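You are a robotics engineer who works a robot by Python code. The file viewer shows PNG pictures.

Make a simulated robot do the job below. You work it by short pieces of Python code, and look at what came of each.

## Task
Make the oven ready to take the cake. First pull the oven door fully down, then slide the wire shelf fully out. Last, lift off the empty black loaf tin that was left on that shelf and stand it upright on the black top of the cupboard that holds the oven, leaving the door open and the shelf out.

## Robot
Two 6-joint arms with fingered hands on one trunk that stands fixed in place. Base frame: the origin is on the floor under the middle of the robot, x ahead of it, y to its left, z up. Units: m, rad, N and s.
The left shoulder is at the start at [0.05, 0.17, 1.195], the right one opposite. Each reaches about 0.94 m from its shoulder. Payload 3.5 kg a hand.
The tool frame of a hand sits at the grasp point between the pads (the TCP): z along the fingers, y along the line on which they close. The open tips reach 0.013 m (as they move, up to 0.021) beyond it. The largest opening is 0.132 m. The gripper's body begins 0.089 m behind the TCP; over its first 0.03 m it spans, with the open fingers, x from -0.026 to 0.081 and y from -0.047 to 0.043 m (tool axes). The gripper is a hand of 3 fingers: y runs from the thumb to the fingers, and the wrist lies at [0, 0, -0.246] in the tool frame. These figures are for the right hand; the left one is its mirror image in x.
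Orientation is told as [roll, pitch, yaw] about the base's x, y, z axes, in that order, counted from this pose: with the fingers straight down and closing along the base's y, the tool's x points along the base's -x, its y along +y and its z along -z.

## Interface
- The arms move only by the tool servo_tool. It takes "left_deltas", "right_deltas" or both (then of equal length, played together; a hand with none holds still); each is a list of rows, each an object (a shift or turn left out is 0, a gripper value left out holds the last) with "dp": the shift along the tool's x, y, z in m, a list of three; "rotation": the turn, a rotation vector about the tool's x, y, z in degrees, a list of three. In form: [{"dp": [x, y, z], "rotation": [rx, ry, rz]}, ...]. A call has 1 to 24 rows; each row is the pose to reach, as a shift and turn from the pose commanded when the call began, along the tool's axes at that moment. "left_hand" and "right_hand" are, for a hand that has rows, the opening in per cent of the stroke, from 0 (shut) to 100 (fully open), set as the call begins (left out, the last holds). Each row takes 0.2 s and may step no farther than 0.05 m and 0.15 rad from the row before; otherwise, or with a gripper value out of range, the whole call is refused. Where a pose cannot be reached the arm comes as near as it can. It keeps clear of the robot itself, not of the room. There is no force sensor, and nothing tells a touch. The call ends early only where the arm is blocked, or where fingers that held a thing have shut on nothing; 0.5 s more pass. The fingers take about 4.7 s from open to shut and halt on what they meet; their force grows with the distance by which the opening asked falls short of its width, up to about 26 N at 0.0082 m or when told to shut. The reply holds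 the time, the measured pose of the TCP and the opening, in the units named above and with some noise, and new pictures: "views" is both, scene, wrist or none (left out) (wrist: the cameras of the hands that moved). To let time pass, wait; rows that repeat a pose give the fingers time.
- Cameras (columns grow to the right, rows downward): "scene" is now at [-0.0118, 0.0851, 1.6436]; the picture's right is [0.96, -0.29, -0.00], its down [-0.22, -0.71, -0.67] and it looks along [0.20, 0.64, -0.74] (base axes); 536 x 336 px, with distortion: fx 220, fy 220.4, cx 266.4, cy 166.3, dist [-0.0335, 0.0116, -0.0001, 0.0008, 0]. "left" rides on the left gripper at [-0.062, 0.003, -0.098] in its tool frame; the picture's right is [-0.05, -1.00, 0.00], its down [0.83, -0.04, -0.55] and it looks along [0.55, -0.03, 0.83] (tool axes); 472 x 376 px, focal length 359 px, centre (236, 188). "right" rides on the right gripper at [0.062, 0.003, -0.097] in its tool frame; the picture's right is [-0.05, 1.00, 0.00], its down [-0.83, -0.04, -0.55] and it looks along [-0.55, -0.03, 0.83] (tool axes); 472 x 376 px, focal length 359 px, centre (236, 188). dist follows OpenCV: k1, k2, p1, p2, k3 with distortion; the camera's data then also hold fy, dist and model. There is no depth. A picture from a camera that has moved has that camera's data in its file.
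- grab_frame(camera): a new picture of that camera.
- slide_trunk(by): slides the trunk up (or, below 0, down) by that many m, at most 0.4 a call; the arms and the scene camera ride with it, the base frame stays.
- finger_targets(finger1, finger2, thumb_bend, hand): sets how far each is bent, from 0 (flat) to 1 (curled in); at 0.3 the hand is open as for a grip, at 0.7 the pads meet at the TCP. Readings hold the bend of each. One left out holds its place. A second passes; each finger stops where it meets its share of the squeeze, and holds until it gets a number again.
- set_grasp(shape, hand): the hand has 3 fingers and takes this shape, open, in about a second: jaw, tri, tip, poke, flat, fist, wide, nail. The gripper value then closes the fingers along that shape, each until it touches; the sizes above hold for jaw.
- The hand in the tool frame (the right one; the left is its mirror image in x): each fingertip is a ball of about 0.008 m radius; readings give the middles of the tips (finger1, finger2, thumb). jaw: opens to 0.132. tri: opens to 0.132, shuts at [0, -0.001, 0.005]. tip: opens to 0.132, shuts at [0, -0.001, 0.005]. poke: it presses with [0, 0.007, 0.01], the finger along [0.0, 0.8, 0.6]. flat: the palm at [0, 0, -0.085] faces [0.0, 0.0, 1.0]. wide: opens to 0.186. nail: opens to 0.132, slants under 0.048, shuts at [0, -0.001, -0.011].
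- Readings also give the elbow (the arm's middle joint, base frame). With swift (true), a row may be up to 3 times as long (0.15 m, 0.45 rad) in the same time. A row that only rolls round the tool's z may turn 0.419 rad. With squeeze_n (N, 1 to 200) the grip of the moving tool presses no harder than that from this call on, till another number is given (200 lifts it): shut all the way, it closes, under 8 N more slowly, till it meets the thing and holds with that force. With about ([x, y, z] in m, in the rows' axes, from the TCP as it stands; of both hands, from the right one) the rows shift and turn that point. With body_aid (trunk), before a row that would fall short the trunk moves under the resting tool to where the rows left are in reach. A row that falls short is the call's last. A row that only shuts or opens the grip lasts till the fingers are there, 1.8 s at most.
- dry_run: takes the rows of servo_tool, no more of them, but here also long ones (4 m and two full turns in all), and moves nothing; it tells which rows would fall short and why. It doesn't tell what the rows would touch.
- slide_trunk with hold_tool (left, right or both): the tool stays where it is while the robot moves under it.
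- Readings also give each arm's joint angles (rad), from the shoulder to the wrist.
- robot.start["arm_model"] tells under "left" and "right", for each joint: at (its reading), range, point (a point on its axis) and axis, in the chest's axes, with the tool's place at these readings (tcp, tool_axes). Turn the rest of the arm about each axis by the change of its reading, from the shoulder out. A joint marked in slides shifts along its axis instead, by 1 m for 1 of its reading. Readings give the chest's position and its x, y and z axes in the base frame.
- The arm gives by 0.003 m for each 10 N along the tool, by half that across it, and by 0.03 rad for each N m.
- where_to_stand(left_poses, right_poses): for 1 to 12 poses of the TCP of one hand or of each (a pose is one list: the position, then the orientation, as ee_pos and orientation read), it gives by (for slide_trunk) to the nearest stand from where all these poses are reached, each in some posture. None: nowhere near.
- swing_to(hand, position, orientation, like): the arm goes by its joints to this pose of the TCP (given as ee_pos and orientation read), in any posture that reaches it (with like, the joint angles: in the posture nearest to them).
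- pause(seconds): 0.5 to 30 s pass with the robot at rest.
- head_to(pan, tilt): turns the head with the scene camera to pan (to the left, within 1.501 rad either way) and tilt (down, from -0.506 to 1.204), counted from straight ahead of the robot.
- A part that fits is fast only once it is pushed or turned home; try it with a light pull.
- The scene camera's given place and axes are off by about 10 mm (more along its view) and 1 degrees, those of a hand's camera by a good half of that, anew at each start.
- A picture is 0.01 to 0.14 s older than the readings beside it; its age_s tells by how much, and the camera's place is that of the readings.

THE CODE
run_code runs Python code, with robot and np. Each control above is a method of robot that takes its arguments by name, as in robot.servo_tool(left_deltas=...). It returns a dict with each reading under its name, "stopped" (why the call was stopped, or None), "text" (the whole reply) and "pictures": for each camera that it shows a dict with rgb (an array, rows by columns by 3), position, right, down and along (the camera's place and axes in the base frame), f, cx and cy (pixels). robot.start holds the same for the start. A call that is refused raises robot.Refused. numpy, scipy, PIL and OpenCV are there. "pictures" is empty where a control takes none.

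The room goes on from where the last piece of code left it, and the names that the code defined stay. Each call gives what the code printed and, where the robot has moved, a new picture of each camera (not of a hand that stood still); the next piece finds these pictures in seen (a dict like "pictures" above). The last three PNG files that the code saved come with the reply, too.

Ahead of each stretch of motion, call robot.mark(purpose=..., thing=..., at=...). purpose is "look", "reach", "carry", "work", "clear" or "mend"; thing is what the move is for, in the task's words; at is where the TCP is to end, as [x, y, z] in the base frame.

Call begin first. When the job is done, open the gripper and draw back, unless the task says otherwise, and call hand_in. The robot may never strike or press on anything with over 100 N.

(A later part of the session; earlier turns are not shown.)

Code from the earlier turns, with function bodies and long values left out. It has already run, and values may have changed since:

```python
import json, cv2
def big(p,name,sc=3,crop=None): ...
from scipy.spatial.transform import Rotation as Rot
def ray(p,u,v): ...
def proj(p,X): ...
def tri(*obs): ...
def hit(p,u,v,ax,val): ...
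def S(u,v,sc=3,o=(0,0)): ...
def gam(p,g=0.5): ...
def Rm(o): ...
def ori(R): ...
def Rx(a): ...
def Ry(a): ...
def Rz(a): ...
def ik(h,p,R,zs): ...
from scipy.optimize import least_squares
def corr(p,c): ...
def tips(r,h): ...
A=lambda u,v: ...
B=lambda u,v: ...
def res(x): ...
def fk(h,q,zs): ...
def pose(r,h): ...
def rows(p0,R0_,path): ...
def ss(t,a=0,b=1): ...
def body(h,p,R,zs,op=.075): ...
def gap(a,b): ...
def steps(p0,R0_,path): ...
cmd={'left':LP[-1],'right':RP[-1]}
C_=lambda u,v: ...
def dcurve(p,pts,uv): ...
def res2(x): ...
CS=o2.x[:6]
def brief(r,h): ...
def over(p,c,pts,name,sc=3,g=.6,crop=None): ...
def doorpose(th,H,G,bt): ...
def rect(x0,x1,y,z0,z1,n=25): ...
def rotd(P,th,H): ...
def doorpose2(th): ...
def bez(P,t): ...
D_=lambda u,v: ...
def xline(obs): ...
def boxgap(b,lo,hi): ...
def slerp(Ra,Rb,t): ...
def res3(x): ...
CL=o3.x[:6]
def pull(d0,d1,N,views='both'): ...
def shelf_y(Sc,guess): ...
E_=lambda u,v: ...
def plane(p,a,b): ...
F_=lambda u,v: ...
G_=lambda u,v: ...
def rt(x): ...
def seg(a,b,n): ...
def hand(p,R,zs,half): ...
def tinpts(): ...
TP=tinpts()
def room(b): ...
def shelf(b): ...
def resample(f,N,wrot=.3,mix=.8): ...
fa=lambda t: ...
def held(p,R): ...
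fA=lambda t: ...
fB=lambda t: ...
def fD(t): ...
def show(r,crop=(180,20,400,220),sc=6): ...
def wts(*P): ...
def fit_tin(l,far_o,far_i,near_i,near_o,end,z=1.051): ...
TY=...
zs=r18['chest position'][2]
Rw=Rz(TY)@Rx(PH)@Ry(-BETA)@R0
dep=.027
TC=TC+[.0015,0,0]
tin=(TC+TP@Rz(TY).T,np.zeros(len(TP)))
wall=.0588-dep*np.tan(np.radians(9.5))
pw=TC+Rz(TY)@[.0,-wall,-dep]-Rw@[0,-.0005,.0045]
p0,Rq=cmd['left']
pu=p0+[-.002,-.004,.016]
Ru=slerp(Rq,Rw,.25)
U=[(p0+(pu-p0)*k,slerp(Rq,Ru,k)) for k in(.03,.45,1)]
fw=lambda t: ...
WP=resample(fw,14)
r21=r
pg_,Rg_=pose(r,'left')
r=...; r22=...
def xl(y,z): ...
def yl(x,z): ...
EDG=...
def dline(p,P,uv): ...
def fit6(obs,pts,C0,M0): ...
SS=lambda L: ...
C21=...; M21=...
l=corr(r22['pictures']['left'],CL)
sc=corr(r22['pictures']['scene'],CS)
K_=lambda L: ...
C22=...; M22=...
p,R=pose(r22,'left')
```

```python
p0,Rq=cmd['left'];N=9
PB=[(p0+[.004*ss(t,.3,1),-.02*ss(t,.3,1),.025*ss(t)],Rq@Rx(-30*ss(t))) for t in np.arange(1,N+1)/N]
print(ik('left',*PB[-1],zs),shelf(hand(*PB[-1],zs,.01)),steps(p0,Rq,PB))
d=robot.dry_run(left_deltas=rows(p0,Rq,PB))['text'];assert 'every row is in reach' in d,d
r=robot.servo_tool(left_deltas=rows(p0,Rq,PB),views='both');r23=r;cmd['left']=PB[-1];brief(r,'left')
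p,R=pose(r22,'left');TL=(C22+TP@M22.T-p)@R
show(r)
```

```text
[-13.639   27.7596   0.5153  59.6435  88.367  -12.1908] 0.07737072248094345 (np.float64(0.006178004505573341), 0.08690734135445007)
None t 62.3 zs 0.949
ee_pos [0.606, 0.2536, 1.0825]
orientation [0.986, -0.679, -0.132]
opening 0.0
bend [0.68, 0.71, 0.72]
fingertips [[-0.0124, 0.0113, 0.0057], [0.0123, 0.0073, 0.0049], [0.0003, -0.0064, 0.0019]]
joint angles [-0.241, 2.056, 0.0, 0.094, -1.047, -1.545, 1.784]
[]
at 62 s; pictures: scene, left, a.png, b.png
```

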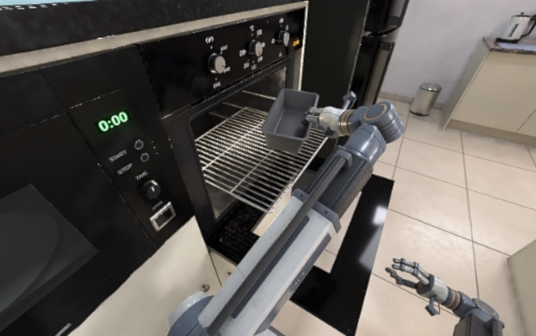

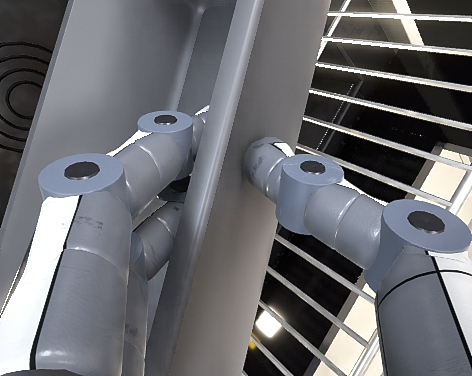

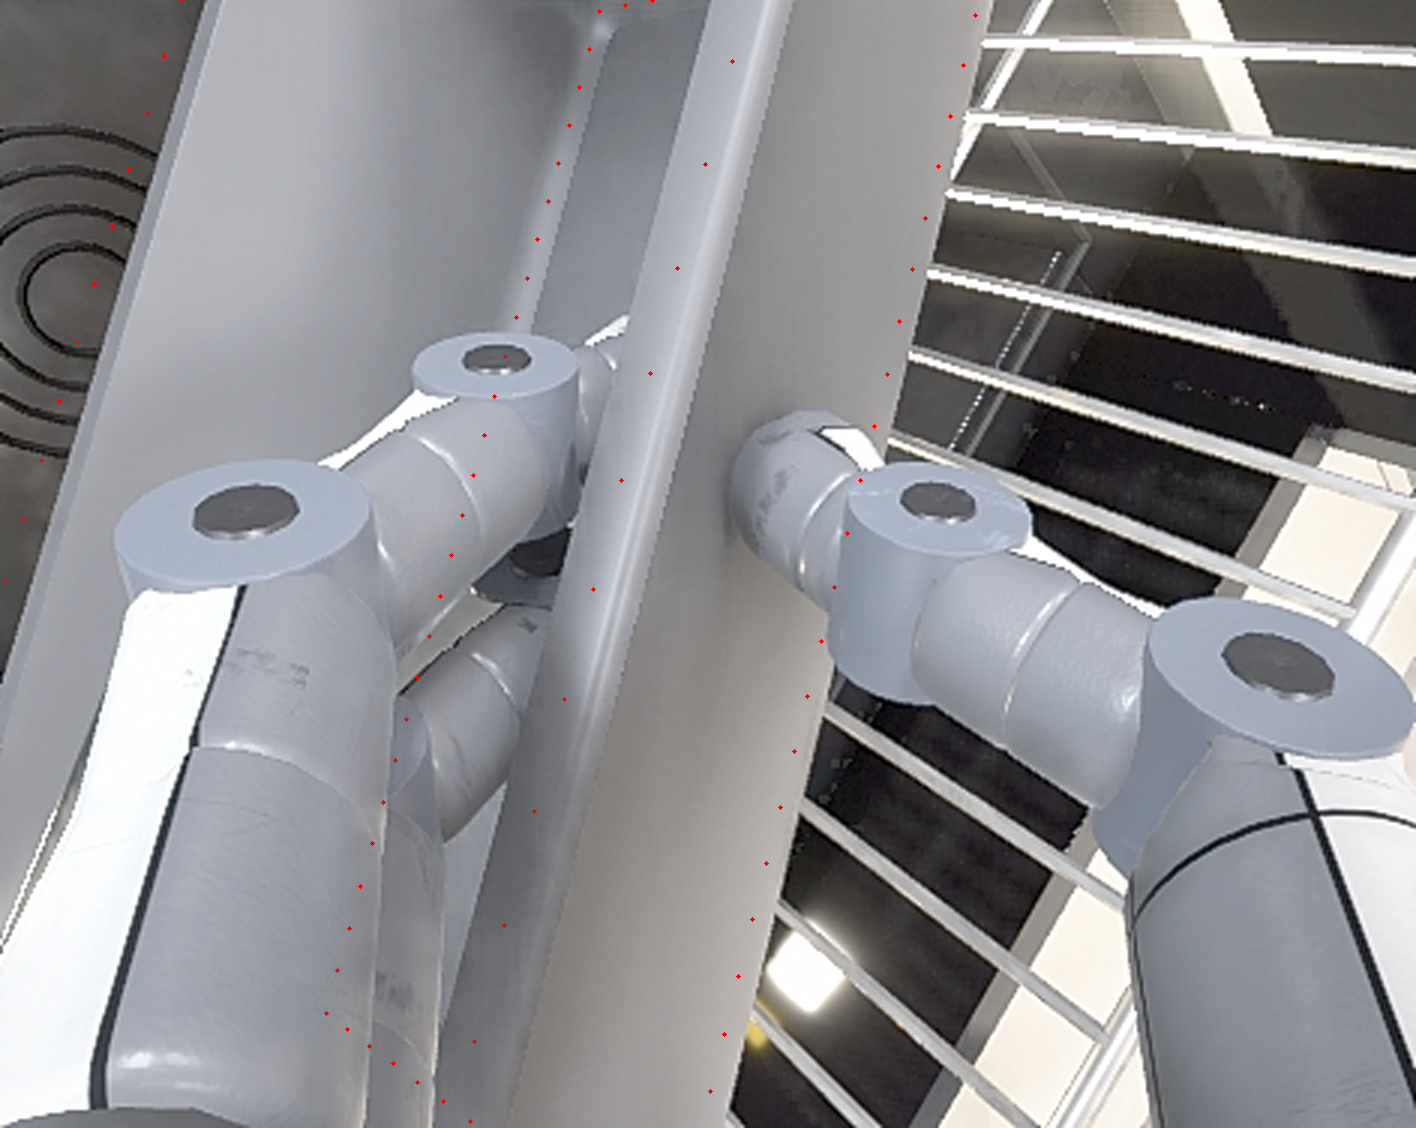

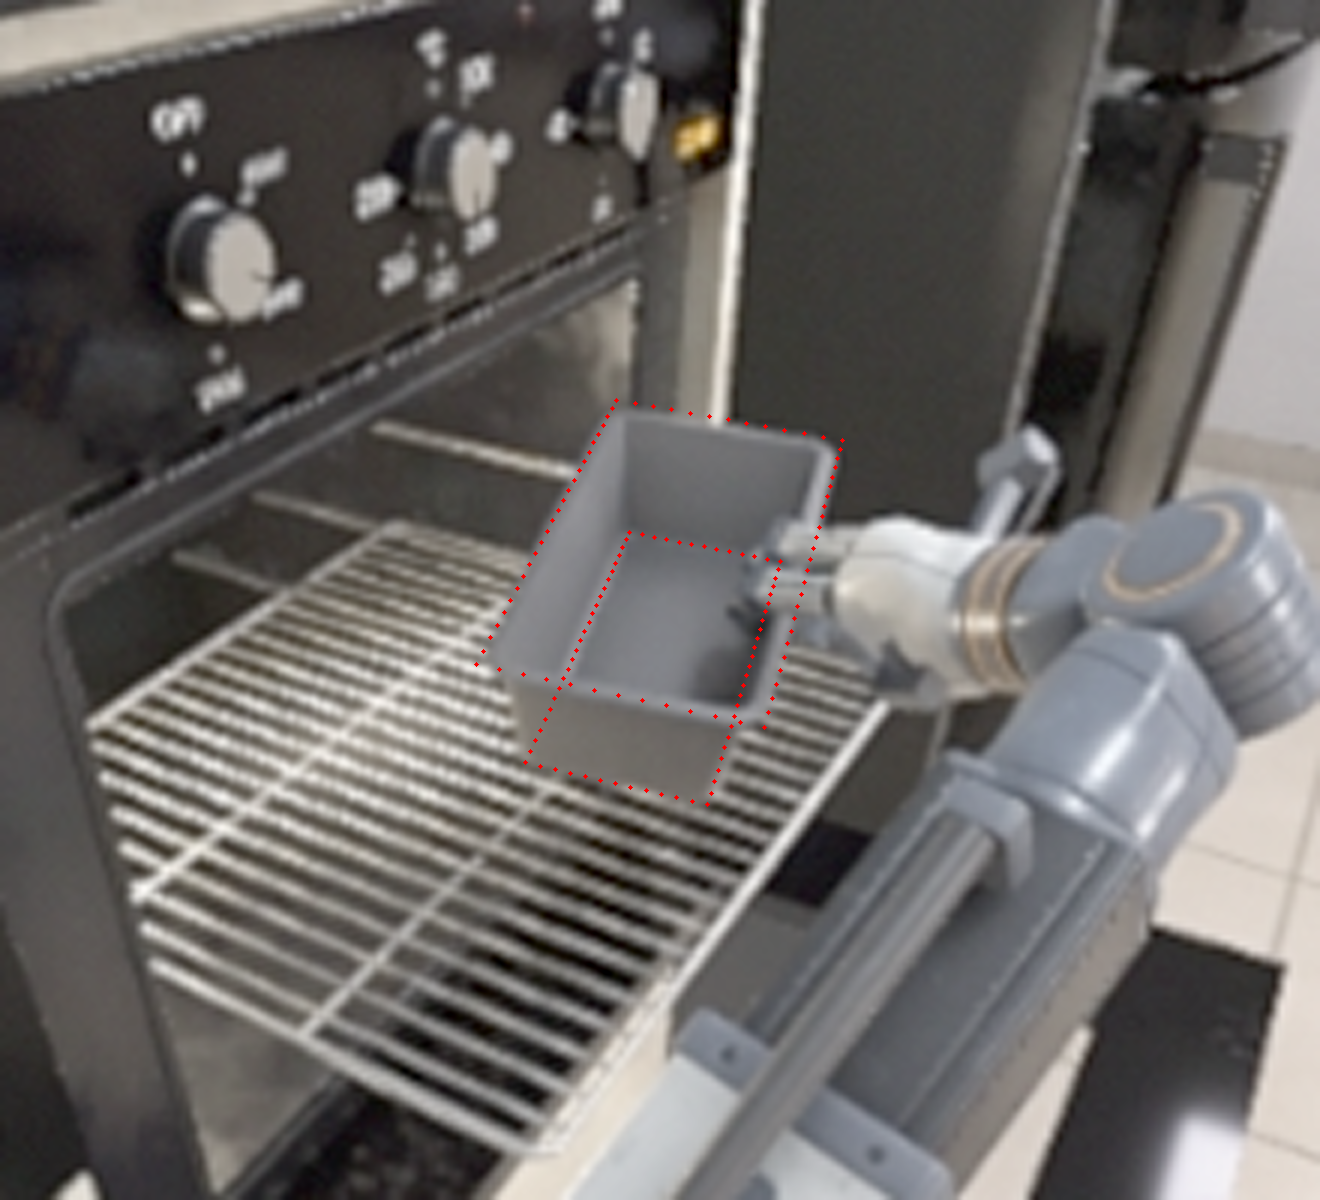

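```python
l=corr(r23['pictures']['left'],CL);sc=corr(r23['pictures']['scene'],CS)
p,R=pose(r23,'left');p22,R22=pose(r22,'left')
C23,M23=fit6([(l,'ni',SS([(708,5),(555,600),(440,1022)])),(l,'no',SS([(793,5),(657,550),(508,1120)])),(l,'ff',SS([(612,48),(535,325)])),(l,'fo',SS([(205,5),(3,680)])),(l,'fi',SS([(224,5),(3,735)])),(l,'nb',SS([(992,5),(724,1120)])),(sc,'fo',K_([(510,615),(590,460)])),(sc,'e0',K_([(540,683),(700,716)])),(sc,'e1',K_([(660,411),(790,430)])),(sc,'no',K_([(830,490),(780,670)]))],[(l,[.1025,.0432,-.068],S(618,30))],p+R@R22.T@(C22-p22),R@R22.T@M22)
Ct=R.T@(C23-p);Mt=R.T@M23;TL=Ct+TP@Mt.T
Rlev=Rz(10)@Mt.T;print(Rlev[:,2],Rlev@Ct)
zs=r['chest position'][2];ZT=zs+.25
pp=np.array([.585,.50,1.401+.07-(Rlev@Ct)[2]]);print(pp)
p0,Rq=cmd['left'];pB=np.array([.61,.185,1.24])
fB=lambda t:(bez([p0,p0+[0,-.06,.025],pB-[0,0,.09],pB],t),slerp(Rq,Rlev,ss(t,0,.7)));PB=resample(fB,11)
pC=pB+[0,0,.25];pD=pp+[0,0,.014]
fD=lambda t:(bez([pC,pC+[0,.12,.01],pD+[0,-.01,.055],pD],t),Rlev);PD=resample(fD,17)
for z,PP in((zs,PB),(ZT,PD+[(pp,Rlev)])):
  for a in PP: print(a[0],ik('left',*a,z),round(room(hand(*a,z,.009)),3),round(room(held(*a)),3))
print(min(min(room(hand(pB+[0,0,d],Rlev,zs+d,.01)),room(held(pB+[0,0,d],Rlev))) for d in np.linspace(0,.25,20)),[room(hand(pp,Rlev,ZT,h)) for h in(.02,.028)])
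print(robot.dry_run(left_deltas=rows(p0,Rq,PB))['text'],robot.dry_run(left_deltas=rows(p0,Rq,[(a[0]-[0,0,.25],a[1]) for a in PD+[(pp,Rlev)]]))['text'])
print(tips(r,'right'))
```

```text
rms 1.0717303669982576 [0.59   0.302  1.1149] [ 2.9851 -5.39   14.9994] bottom z [1.0332 1.0378 1.0527 1.0574]
[ 0.4818  0.7051 -0.5203] [-0.009   0.0517  0.0298]
[0.585  0.5    1.4412]
[0.6055 0.2473 1.0851] [-14.386   27.9712   0.518   59.9459  89.0439 -12.3086] 0.161 0.038
[0.6056 0.2359 1.091 ] [-15.6564  28.5409   0.5235  60.1774  90.2959 -12.1462] 0.17 0.044
[0.606  0.2216 1.1011] [-17.0653  29.6952   0.5323  59.8086  91.9442 -11.1376] 0.179 0.054
[0.6068 0.2075 1.1165] [-18.1976  31.5495   0.5446  58.6009  93.7897  -9.0172] 0.181 0.068
[0.6077 0.1968 1.1366] [-18.8516  33.8052   0.5598  57.1195  95.601   -6.3605] 0.181 0.08
[0.6086 0.1904 1.1593] [-19.2159  35.9266   0.5757  56.3388  97.1504  -4.1598] 0.179 0.077
[0.6093 0.1872 1.1819] [-19.5213  37.6591   0.5908  56.5492  98.3341  -2.7679] 0.176 0.072
[0.6097 0.1857 1.2028] [-19.6725  39.1723   0.6044  56.8289  99.2642  -1.5542] 0.175 0.06
[0.6099 0.1852 1.2203] [-19.7274  40.4153   0.6159  57.0367  99.9777  -0.521 ] 0.174 0.054
[0.61   0.185  1.2332] [-19.7418  41.307    0.6244  57.1801 100.4711   0.2338] 0.174 0.053
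[0.61  0.185 1.24 ] [-19.7435  41.7739   0.6289  57.2545 100.725    0.6325] 0.173 0.053
[0.61   0.1915 1.4905] [-18.9933  41.9429   0.6277  56.8368 100.3481   1.0859] 0.185 0.095
[0.6098 0.2028 1.4914] [-17.6735  42.2315   0.6255  56.0903  99.6911   1.8797] 0.183 0.086
[0.6094 0.2184 1.4926] [-15.8394  42.6115   0.6228  55.0286  98.7894   2.9729] 0.17 0.075
[0.6087 0.2374 1.494 ] [-13.5435  43.0488   0.6196  53.661   97.6761   4.3235] 0.154 0.063
[0.6076 0.2594 1.4953] [-10.8402  43.504    0.6164  51.999   96.3827   5.8869] 0.137 0.055
[0.6061 0.2836 1.4965] [-7.7911 43.9349  0.6133 50.0621 94.9403  7.6161] 0.119 0.054
[0.6042 0.3094 1.4974] [-4.4694 44.2995  0.6106 47.8833 93.3805  9.4611] 0.103 0.055
[0.602  0.3362 1.4979] [-0.9621 44.5594  0.6084 45.5128 91.7359 11.3697] 0.09 0.056
[0.5995 0.3633 1.4977] [ 2.6306 44.6833  0.6068 43.0186 90.0398 13.2873] 0.081 0.055
[0.5969 0.39   1.4966] [ 6.1983 44.6497  0.6057 40.4834 88.3251 15.158 ] 0.076 0.054
[0.5942 0.4156 1.4945] [ 9.6257 44.4477  0.6048 38.0009 86.6235 16.9234] 0.074 0.052
[0.5916 0.4395 1.4911] [12.7963 44.0758  0.6039 35.6705 84.9646 18.522 ] 0.07 0.049
[0.5892 0.4608 1.4861] [15.5919 43.5404  0.6025 33.5966 83.3776 19.8847] 0.065 0.044
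[0.5872 0.4785 1.4792] [17.8833 42.8557  0.6001 31.8942 81.8982 20.9279] 0.058 0.037
[0.5858 0.4913 1.4705] [19.5124 42.063   0.5963 30.6997 80.5966 21.5503] 0.05 0.028
[0.5851 0.498  1.4614] [20.3561 41.3022  0.5915 30.111  79.6215 21.7111] 0.041 0.019
[0.585  0.5    1.4552] [20.6003 40.8106  0.5879 29.9669 79.1038 21.623 ] 0.034 0.013
[0.585  0.5    1.4412] [20.6003 39.7617  0.5788 30.0722 78.1956 21.0877] 0.02 0.0
0.05330403960437996 [np.float64(0.013425669947077343), np.float64(0.008356705765180281)]
every row is in reach
left fingertips at the last pose, as now bent (base frame): [[0.618, 0.195, 1.251], [0.6, 0.194, 1.235], [0.612, 0.182, 1.235]] every row is in reach
left fingertips at the last pose, as now bent (base frame): [[0.593, 0.51, 1.202], [0.574, 0.509, 1.187], [0.587, 0.497, 1.187]]
[[ 0.519  -0.123   0.7112]
 [ 0.5428 -0.1238  0.7113]
 [ 0.5313 -0.119   0.6639]]
at 62 s; pictures: scene
```

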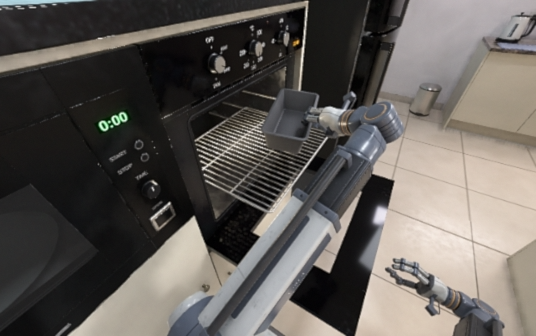

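```python
def rimx(P):
    g=cv2.GaussianBlur(P['rgb'].astype(np.float32),(0,0),1);out=[]
    for v,a,b in((20,300,345),(80,290,330),(300,240,285)):
        d=np.abs(np.diff(g[v,a:b].sum(1)));out.append(a+int(np.argmax(d>12)))
    return np.array(out)
ref=rimx(r23['pictures']['left']);print(ref)
robot.mark(purpose="carry",thing="black loaf tin",at=pp.tolist())
r=robot.servo_tool(left_deltas=rows(p0,Rq,PB),views='both');cmd['left']=PB[-1];brief(r,'left');print(rimx(r['pictures']['left']));r24=r
show(r,(180,0,440,200),5)
```

```text
[324 310 257]
None t 64.8 zs 0.949
ee_pos [0.6091, 0.1838, 1.2401]
orientation [0.884, -0.611, -0.159]
opening 0.0
bend [0.68, 0.71, 0.72]
fingertips [[-0.0124, 0.0113, 0.0057], [0.0124, 0.0062, 0.0049], [0.0, -0.0063, 0.0034]]
joint angles [-0.349, 2.302, 0.0, 0.209, -1.005, -1.763, 1.562]
[]
[323 310 257]
at 65 s; pictures: scene, left, a.png, b.png
```

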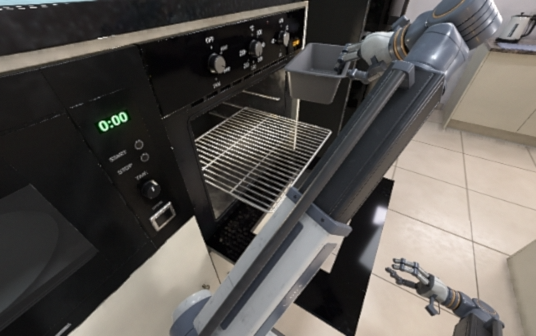

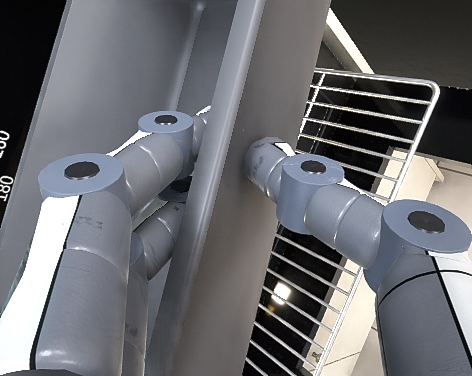

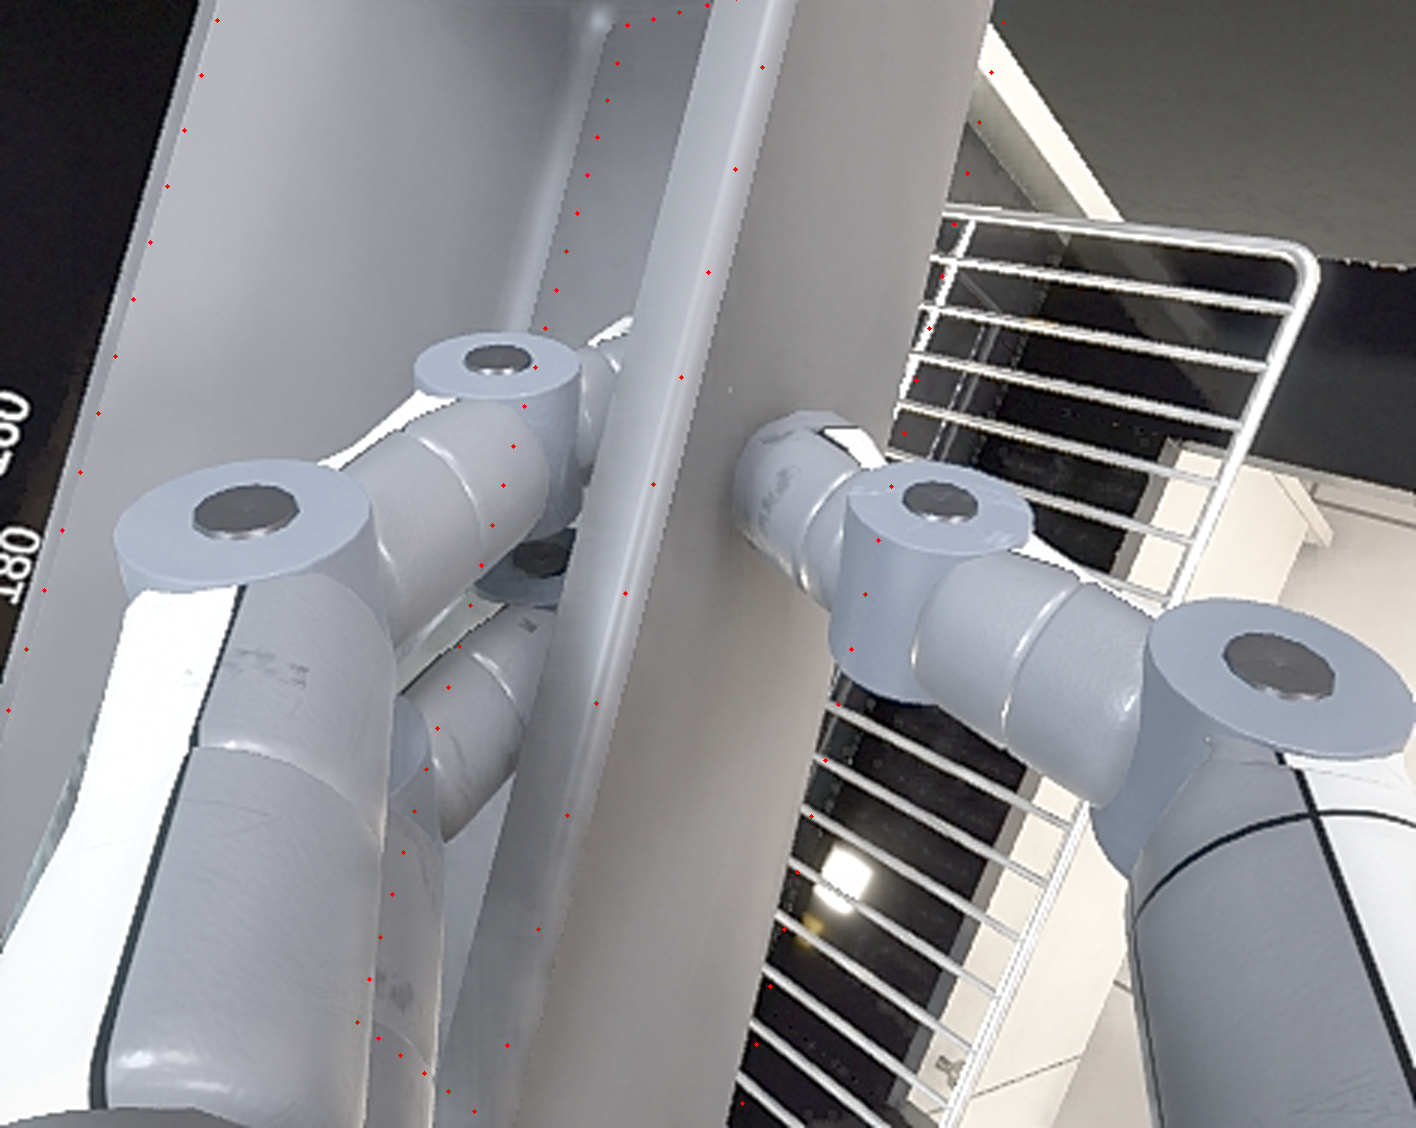

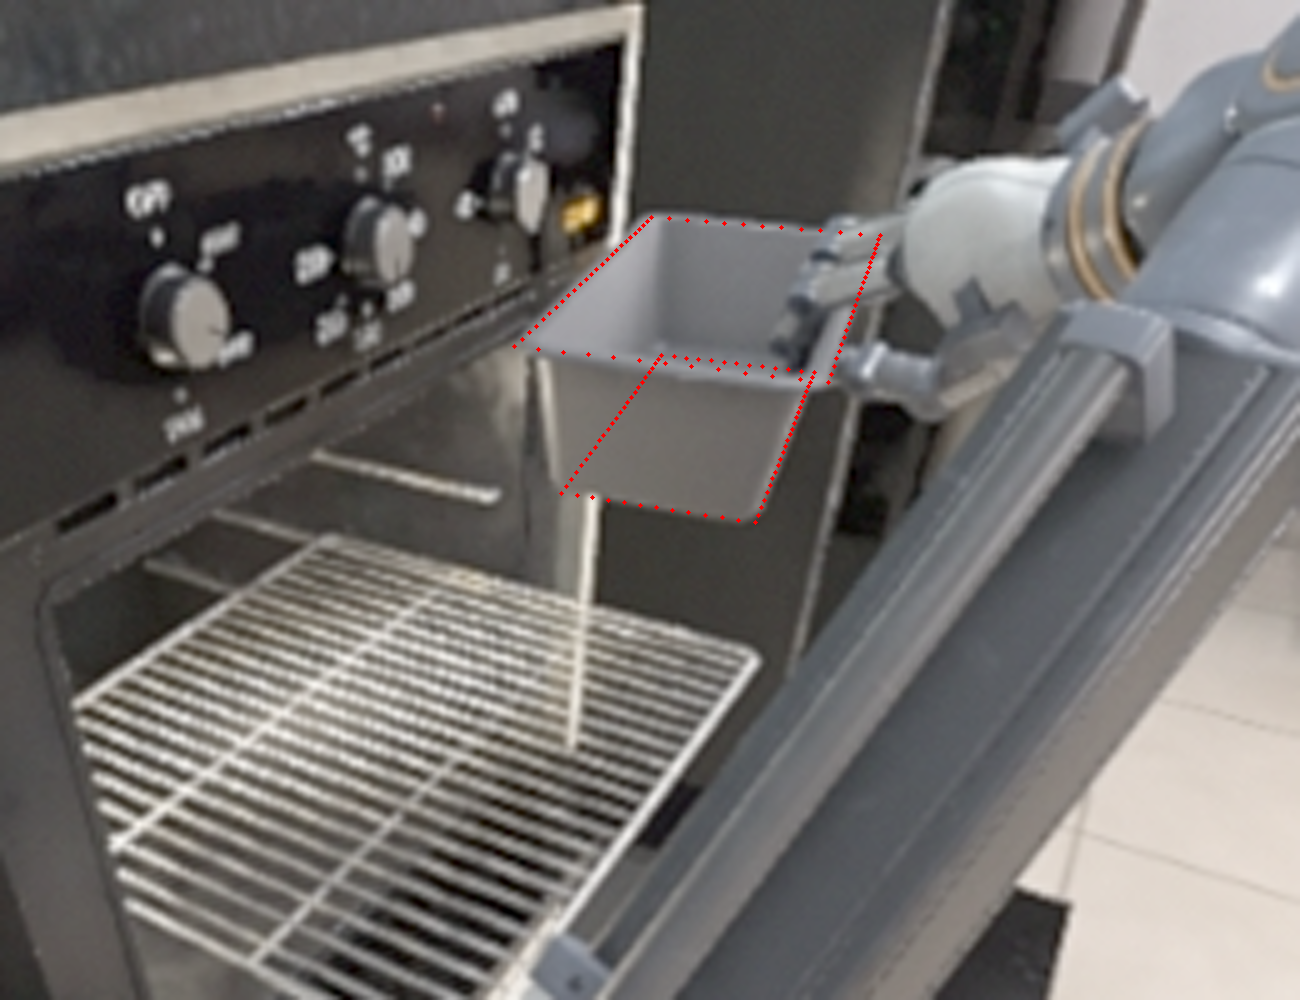

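```python
r=robot.slide_trunk(by=0.25);brief(r,'left');print(r['right_ee_pos'])
Lc=robot.grab_frame(camera='left')['pictures']['left'];big(gam(Lc,.6),'c.png',2)
cmd['left']=(pC,Rlev);pm=pose(r,'left')[0]
g=lambda P:cv2.Sobel(cv2.GaussianBlur(cv2.cvtColor(P['rgb'],cv2.COLOR_RGB2GRAY).astype(np.float32),(0,0),1),cv2.CV_32F,1,0)
m=cv2.matchTemplate(np.abs(g(Lc))[0:100,190:290],np.abs(g(r24['pictures']['left']))[0:100,205:275],cv2.TM_CCOEFF_NORMED)[0];print(rimx(Lc),m.argmax()-15,m.max())
assert r['stopped'] is None and np.linalg.norm(pm-pC)<.005 and abs(m.argmax()-15)<=4
r=robot.servo_tool(left_deltas=rows(pC,Rlev,PD),views='both');cmd['left']=PD[-1];brief(r,'left');r25=r
show(r,(100,20,330,190),6)
```

```text
None t 68.1 zs 1.196
ee_pos [0.6084, 0.1837, 1.4899]
orientation [0.886, -0.611, -0.159]
opening 0.0
bend [0.68, 0.71, 0.72]
fingertips [[-0.0128, 0.0103, 0.0066], [0.0124, 0.0062, 0.0049], [0.0, -0.0063, 0.0034]]
joint angles [-0.349, 2.304, 0.0, 0.209, -1.007, -1.763, 1.56]
[]
[0.53, -0.1265, 0.9386]
[324 311 256] 1 0.984912
None t 72.3 zs 1.1974
ee_pos [0.5828, 0.4995, 1.4559]
orientation [0.886, -0.611, -0.159]
opening 0.0
bend [0.69, 0.71, 0.71]
fingertips [[-0.0128, 0.0103, 0.0066], [0.0124, 0.0062, 0.0049], [-0.0011, -0.0073, 0.003]]
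joint angles [0.36, 2.292, 0.0, 0.168, -0.525, -1.386, 1.192]
[]
at 72 s; pictures: scene, right, left, c.png, a.png, b.png
```

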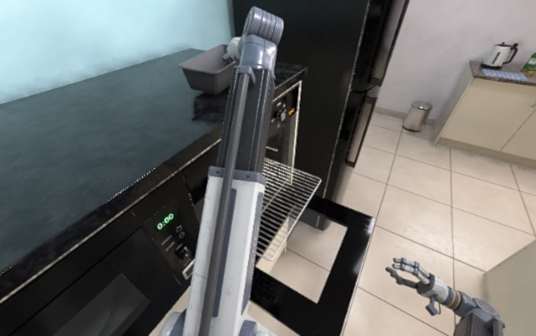

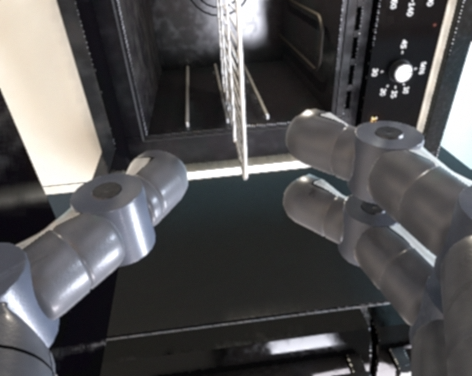

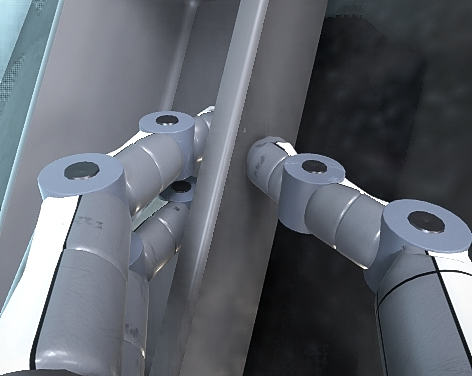

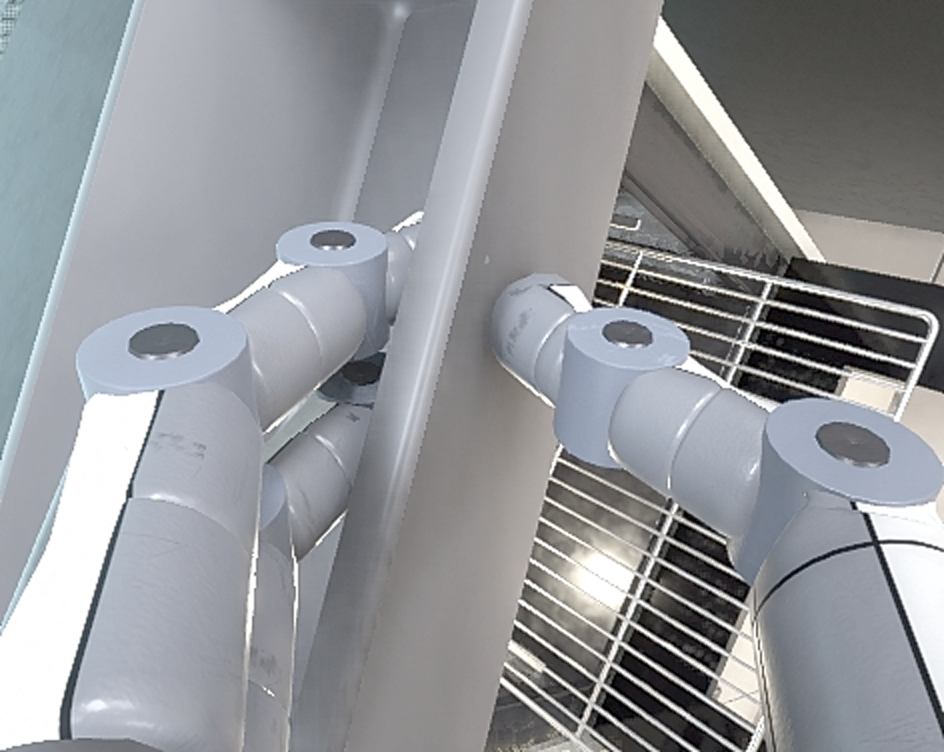

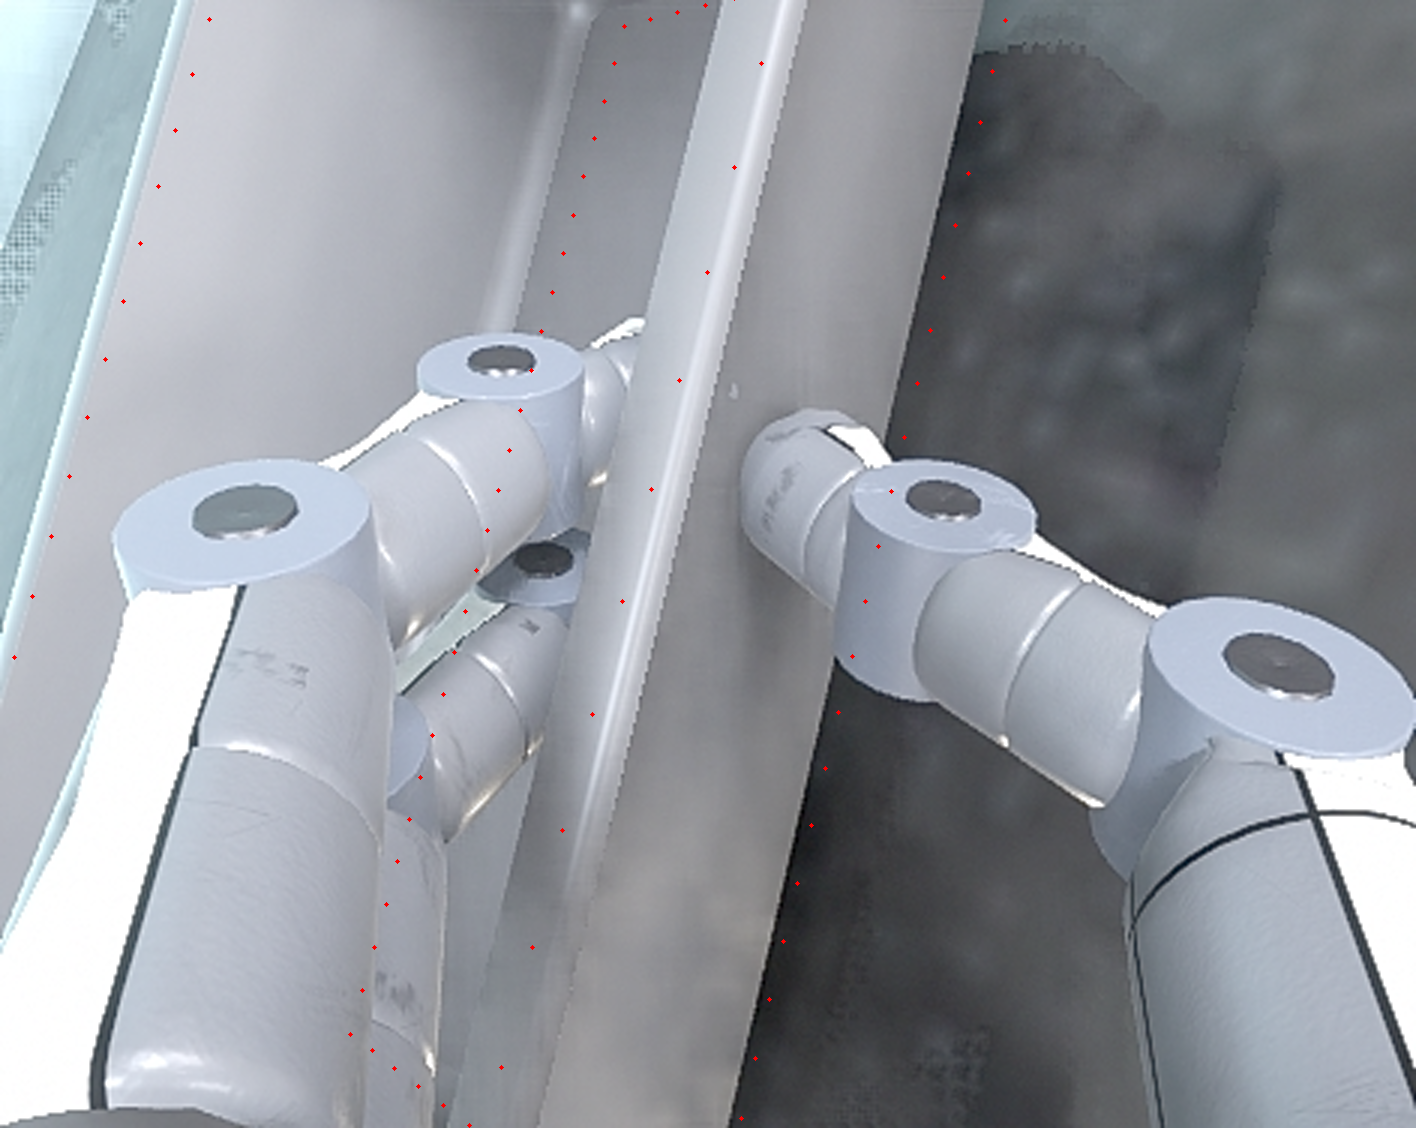

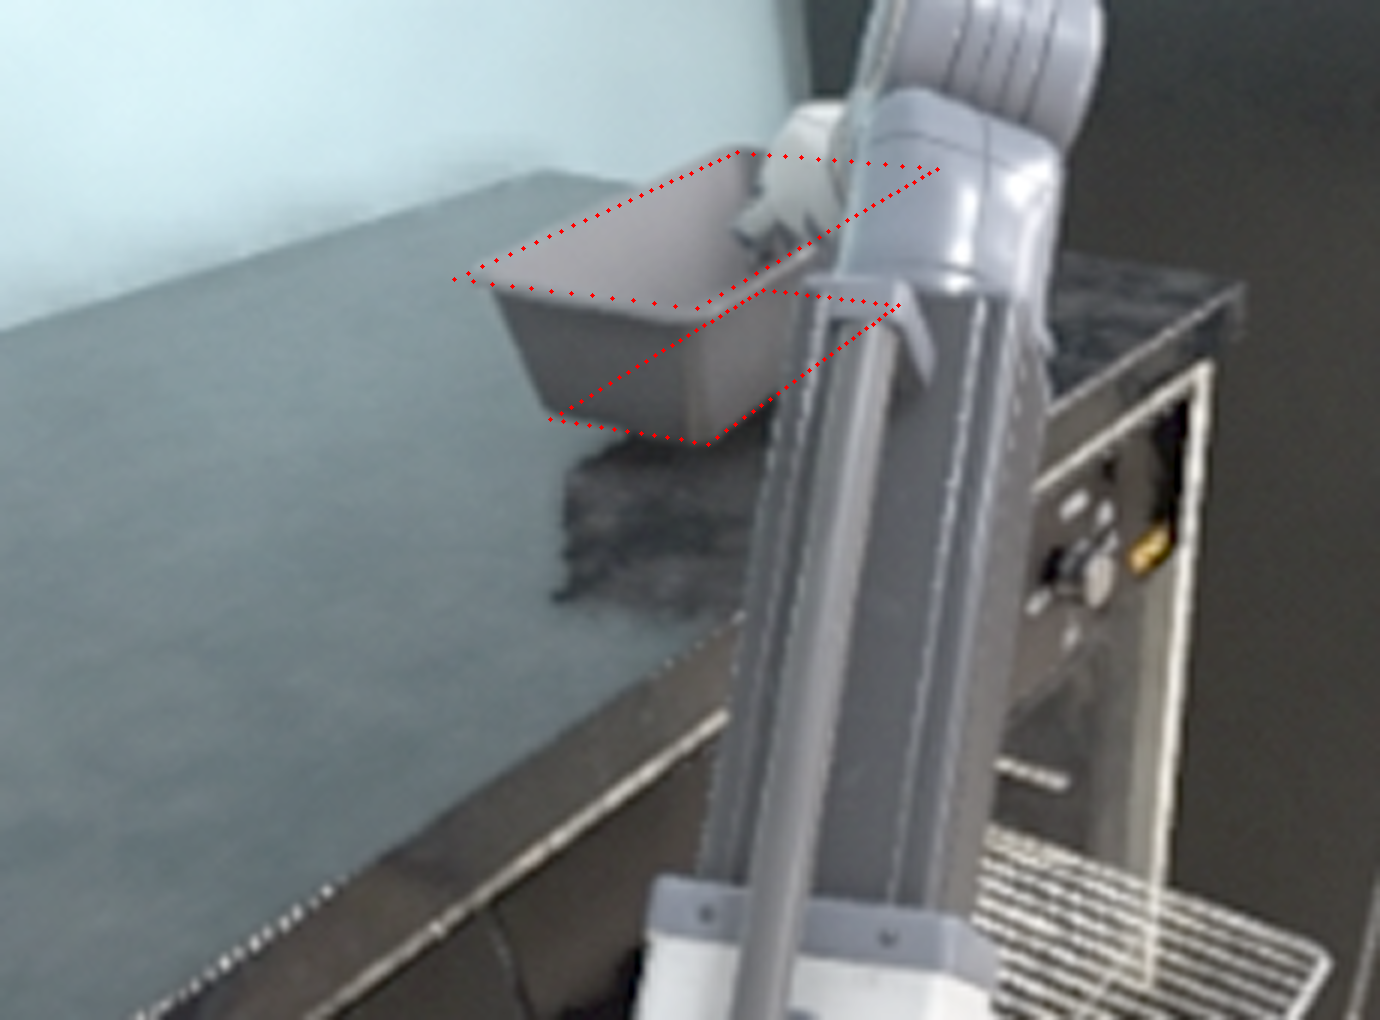

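```python
pp2=pp-[0,0,.001]
PE=[(pD+(pp2-pD)*ss(t),Rlev@Rx(2*ss(t))) for t in np.arange(1,5)/4]
r=robot.servo_tool(left_deltas=rows(*cmd['left'],PE),views='both');cmd['left']=PE[-1];brief(r,'left');print(pp2);r26=r
show(r,(140,20,290,140),10)
```

```text
None t 73.6 zs 1.1975
ee_pos [0.5836, 0.499, 1.4434]
orientation [0.852, -0.609, -0.158]
opening 0.0
bend [0.69, 0.71, 0.71]
fingertips [[-0.0119, 0.0092, 0.0046], [0.0124, 0.0062, 0.0049], [-0.0011, -0.0073, 0.003]]
joint angles [0.372, 2.281, 0.0, 0.162, -0.485, -1.388, 1.182]
[]
[0.585  0.5    1.4402]
at 74 s; pictures: scene, left, a.png, b.png
```

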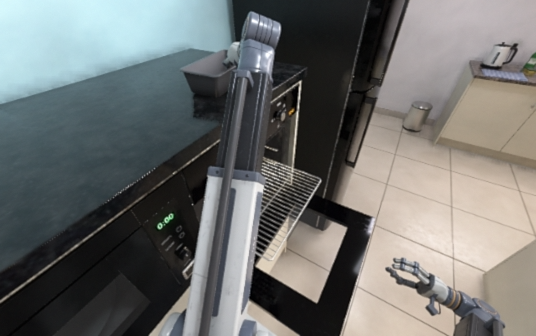

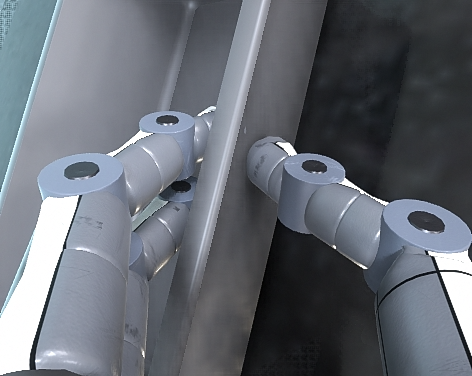

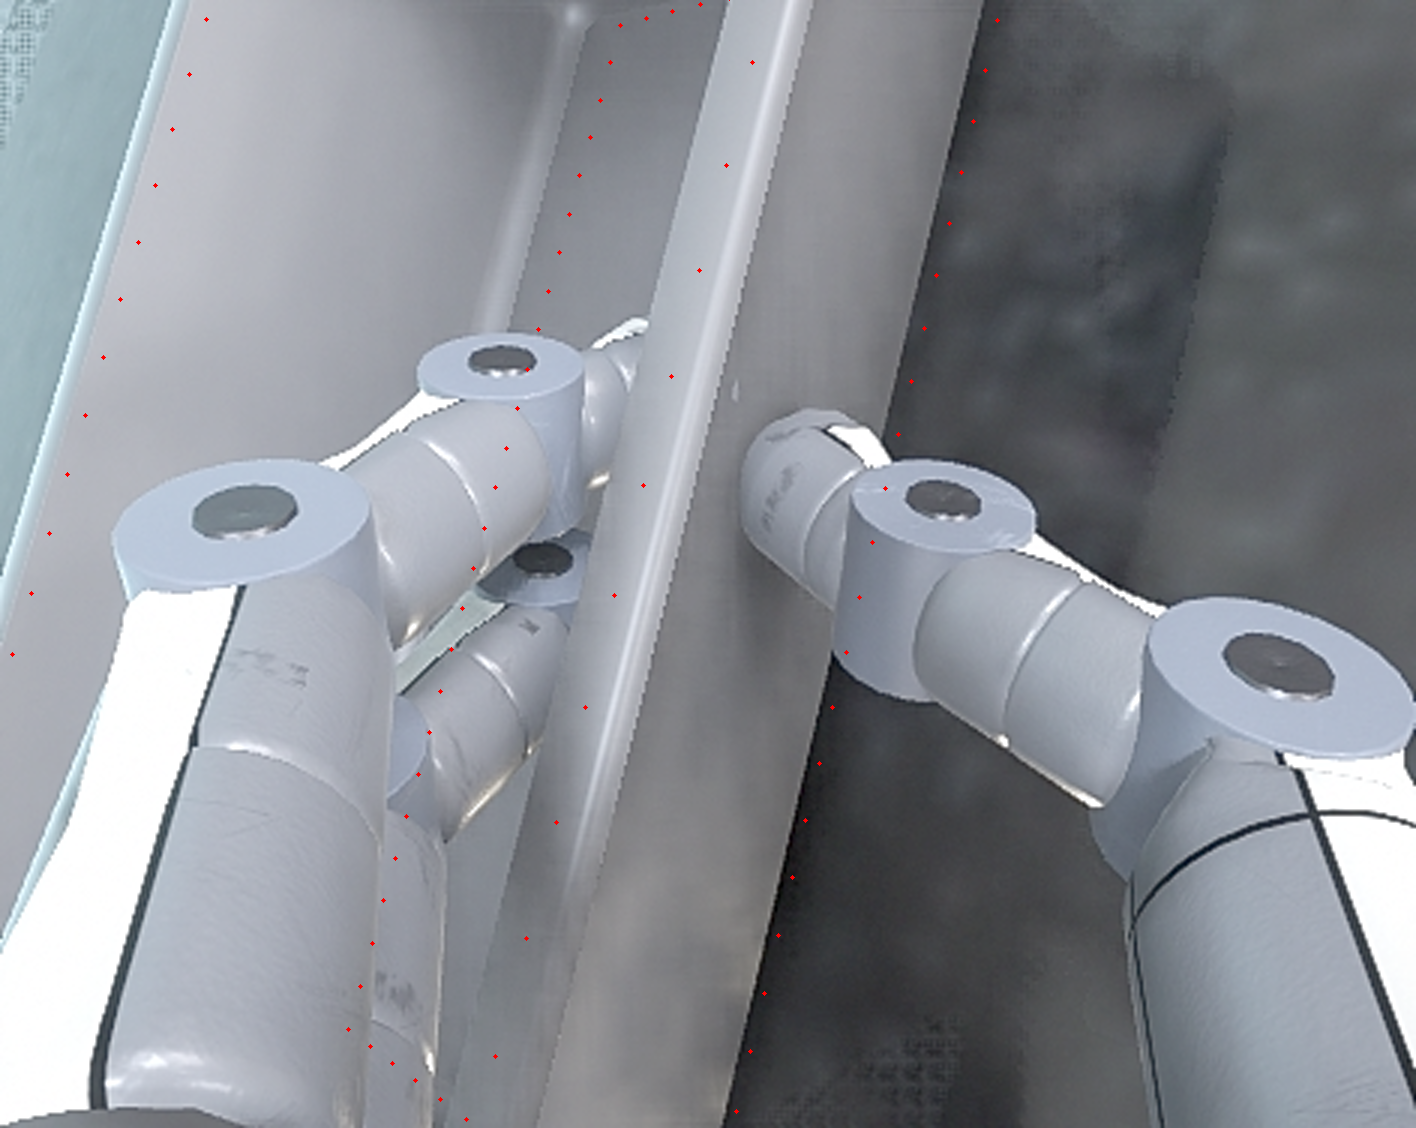

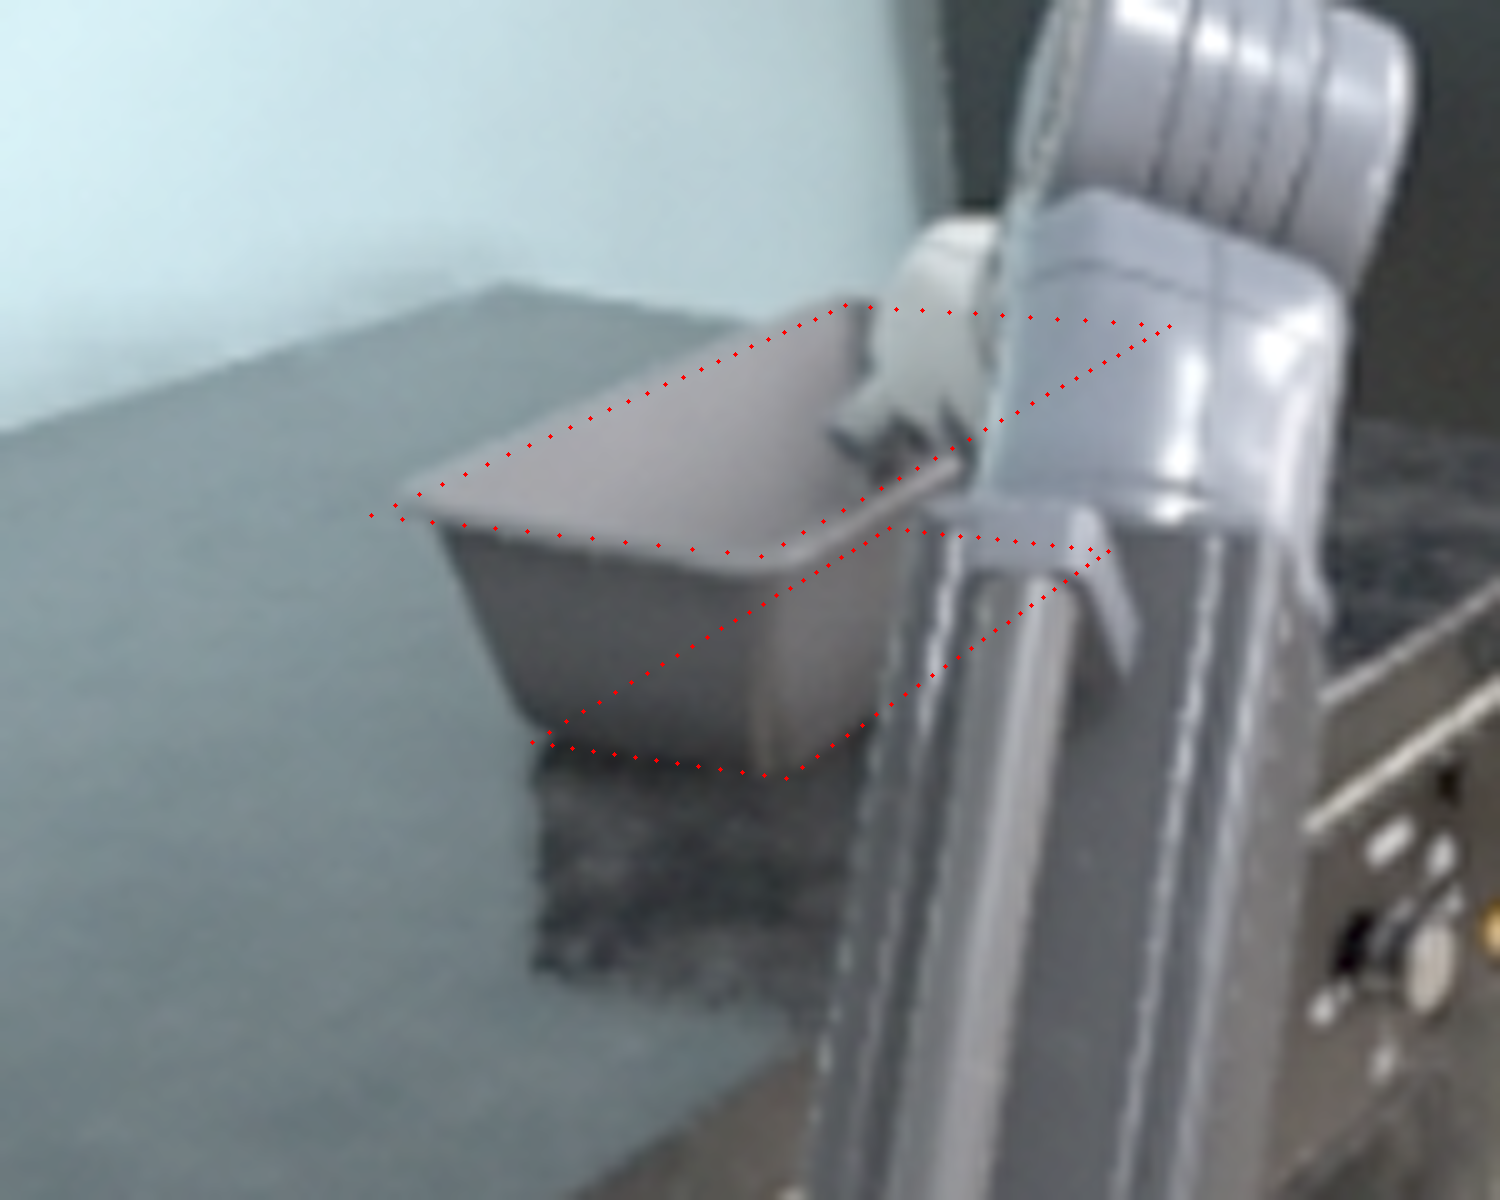

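```python
p0,Rq=cmd['left'];pend=np.array([.625,.35,1.52])
robot.mark(purpose="clear",thing="black loaf tin",at=pend.tolist())
PO=[(p0+[0,0,.005*ss(t)],Rq@Rx(4*ss(t))) for t in np.arange(1,7)/6]
r=robot.servo_tool(left_deltas=rows(p0,Rq,PO),left_hand=22,views='both');cmd['left']=PO[-1];brief(r,'left');r27=r
tinF=held(np.array([.5836,.499,1.4425]),Rlev)
p0,Rq=cmd['left']
fo=lambda t:(bez([p0,p0+[.003,-.008,.075],pend+[-.02,.11,0],pend],t),Rq);PF=resample(fo,13)
for i,a in enumerate(PF):
    hs=[min(.074,.028+k*.2*(i+1)) for k in(.008,.02)];print(a[0],ik('left',*a,1.1975)[:3],np.array([(gap(b,tinF),room(b)) for b in [hand(*a,1.1975,h) for h in hs]]).ravel())
print(robot.dry_run(left_deltas=rows(p0,Rq,PF))['text'])
t=np.r_[tinF[0][:78],tinF[0][-78:]];over(r['pictures']['left'],CL,t,'a.png',3);over(r['pictures']['scene'],CS,t,'b.png',10,crop=(140,20,290,140))
```

```text
None t 75.3 zs 1.1975
ee_pos [0.5823, 0.4997, 1.4473]
orientation [0.783, -0.607, -0.158]
opening 0.0416
bend [0.58, 0.58, 0.58]
fingertips [[-0.0113, 0.0279, 0.0051], [0.0122, 0.0278, 0.0056], [0.0001, -0.0291, 0.004]]
joint angles [0.403, 2.299, 0.0, 0.171, -0.396, -1.422, 1.141]
[]
[0.5853 0.4993 1.4509] [23.1473 41.7639  0.596 ] [0.0138 0.0184 0.0155 0.017 ]
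[0.5859 0.4977 1.4612] [22.9204 42.4973  0.6029] [0.0155 0.0278 0.0201 0.0251]
[0.5874 0.4943 1.4751] [22.4436 43.4538  0.6124] [0.0157 0.0408 0.0225 0.0366]
[0.5902 0.4874 1.4908] [21.4766 44.497   0.6233] [0.0161 0.0555 0.0248 0.05  ]
[0.5949 0.4745 1.5046] [19.7147 45.397   0.633 ] [0.0313 0.0684 0.0401 0.0615]
[0.6007 0.4565 1.5131] [17.27   45.9506  0.6389] [0.0423 0.0761 0.0521 0.0678]
[0.6063 0.4363 1.5172] [14.5753 46.2129  0.6418] [0.0498 0.0792 0.057  0.0696]
[0.6113 0.4162 1.519 ] [11.8931 46.3051  0.6433] [0.0601 0.0801 0.064  0.0704]
[0.6157 0.3971 1.5197] [ 9.374  46.3011  0.6443] [0.0721 0.0821 0.0728 0.0757]
[0.6192 0.38   1.5199] [ 7.1398 46.2453  0.6452] [0.0843 0.0871 0.0821 0.0844]
[0.622  0.3659 1.52  ] [ 5.3024 46.1694  0.6461] [0.095  0.0934 0.0905 0.094 ]
[0.624  0.3556 1.52  ] [ 3.9691 46.0993  0.6469] [0.103  0.0991 0.0971 0.102 ]
[0.625 0.35  1.52 ] [ 3.244  46.0561  0.6473] [0.1071 0.1026 0.101  0.1063]
every row is in reach
left fingertips at the last pose, as now bent (base frame): [[0.628, 0.372, 1.541], [0.608, 0.375, 1.527], [0.634, 0.33, 1.502]]
at 75 s; pictures: scene, left, a.png, b.png
```

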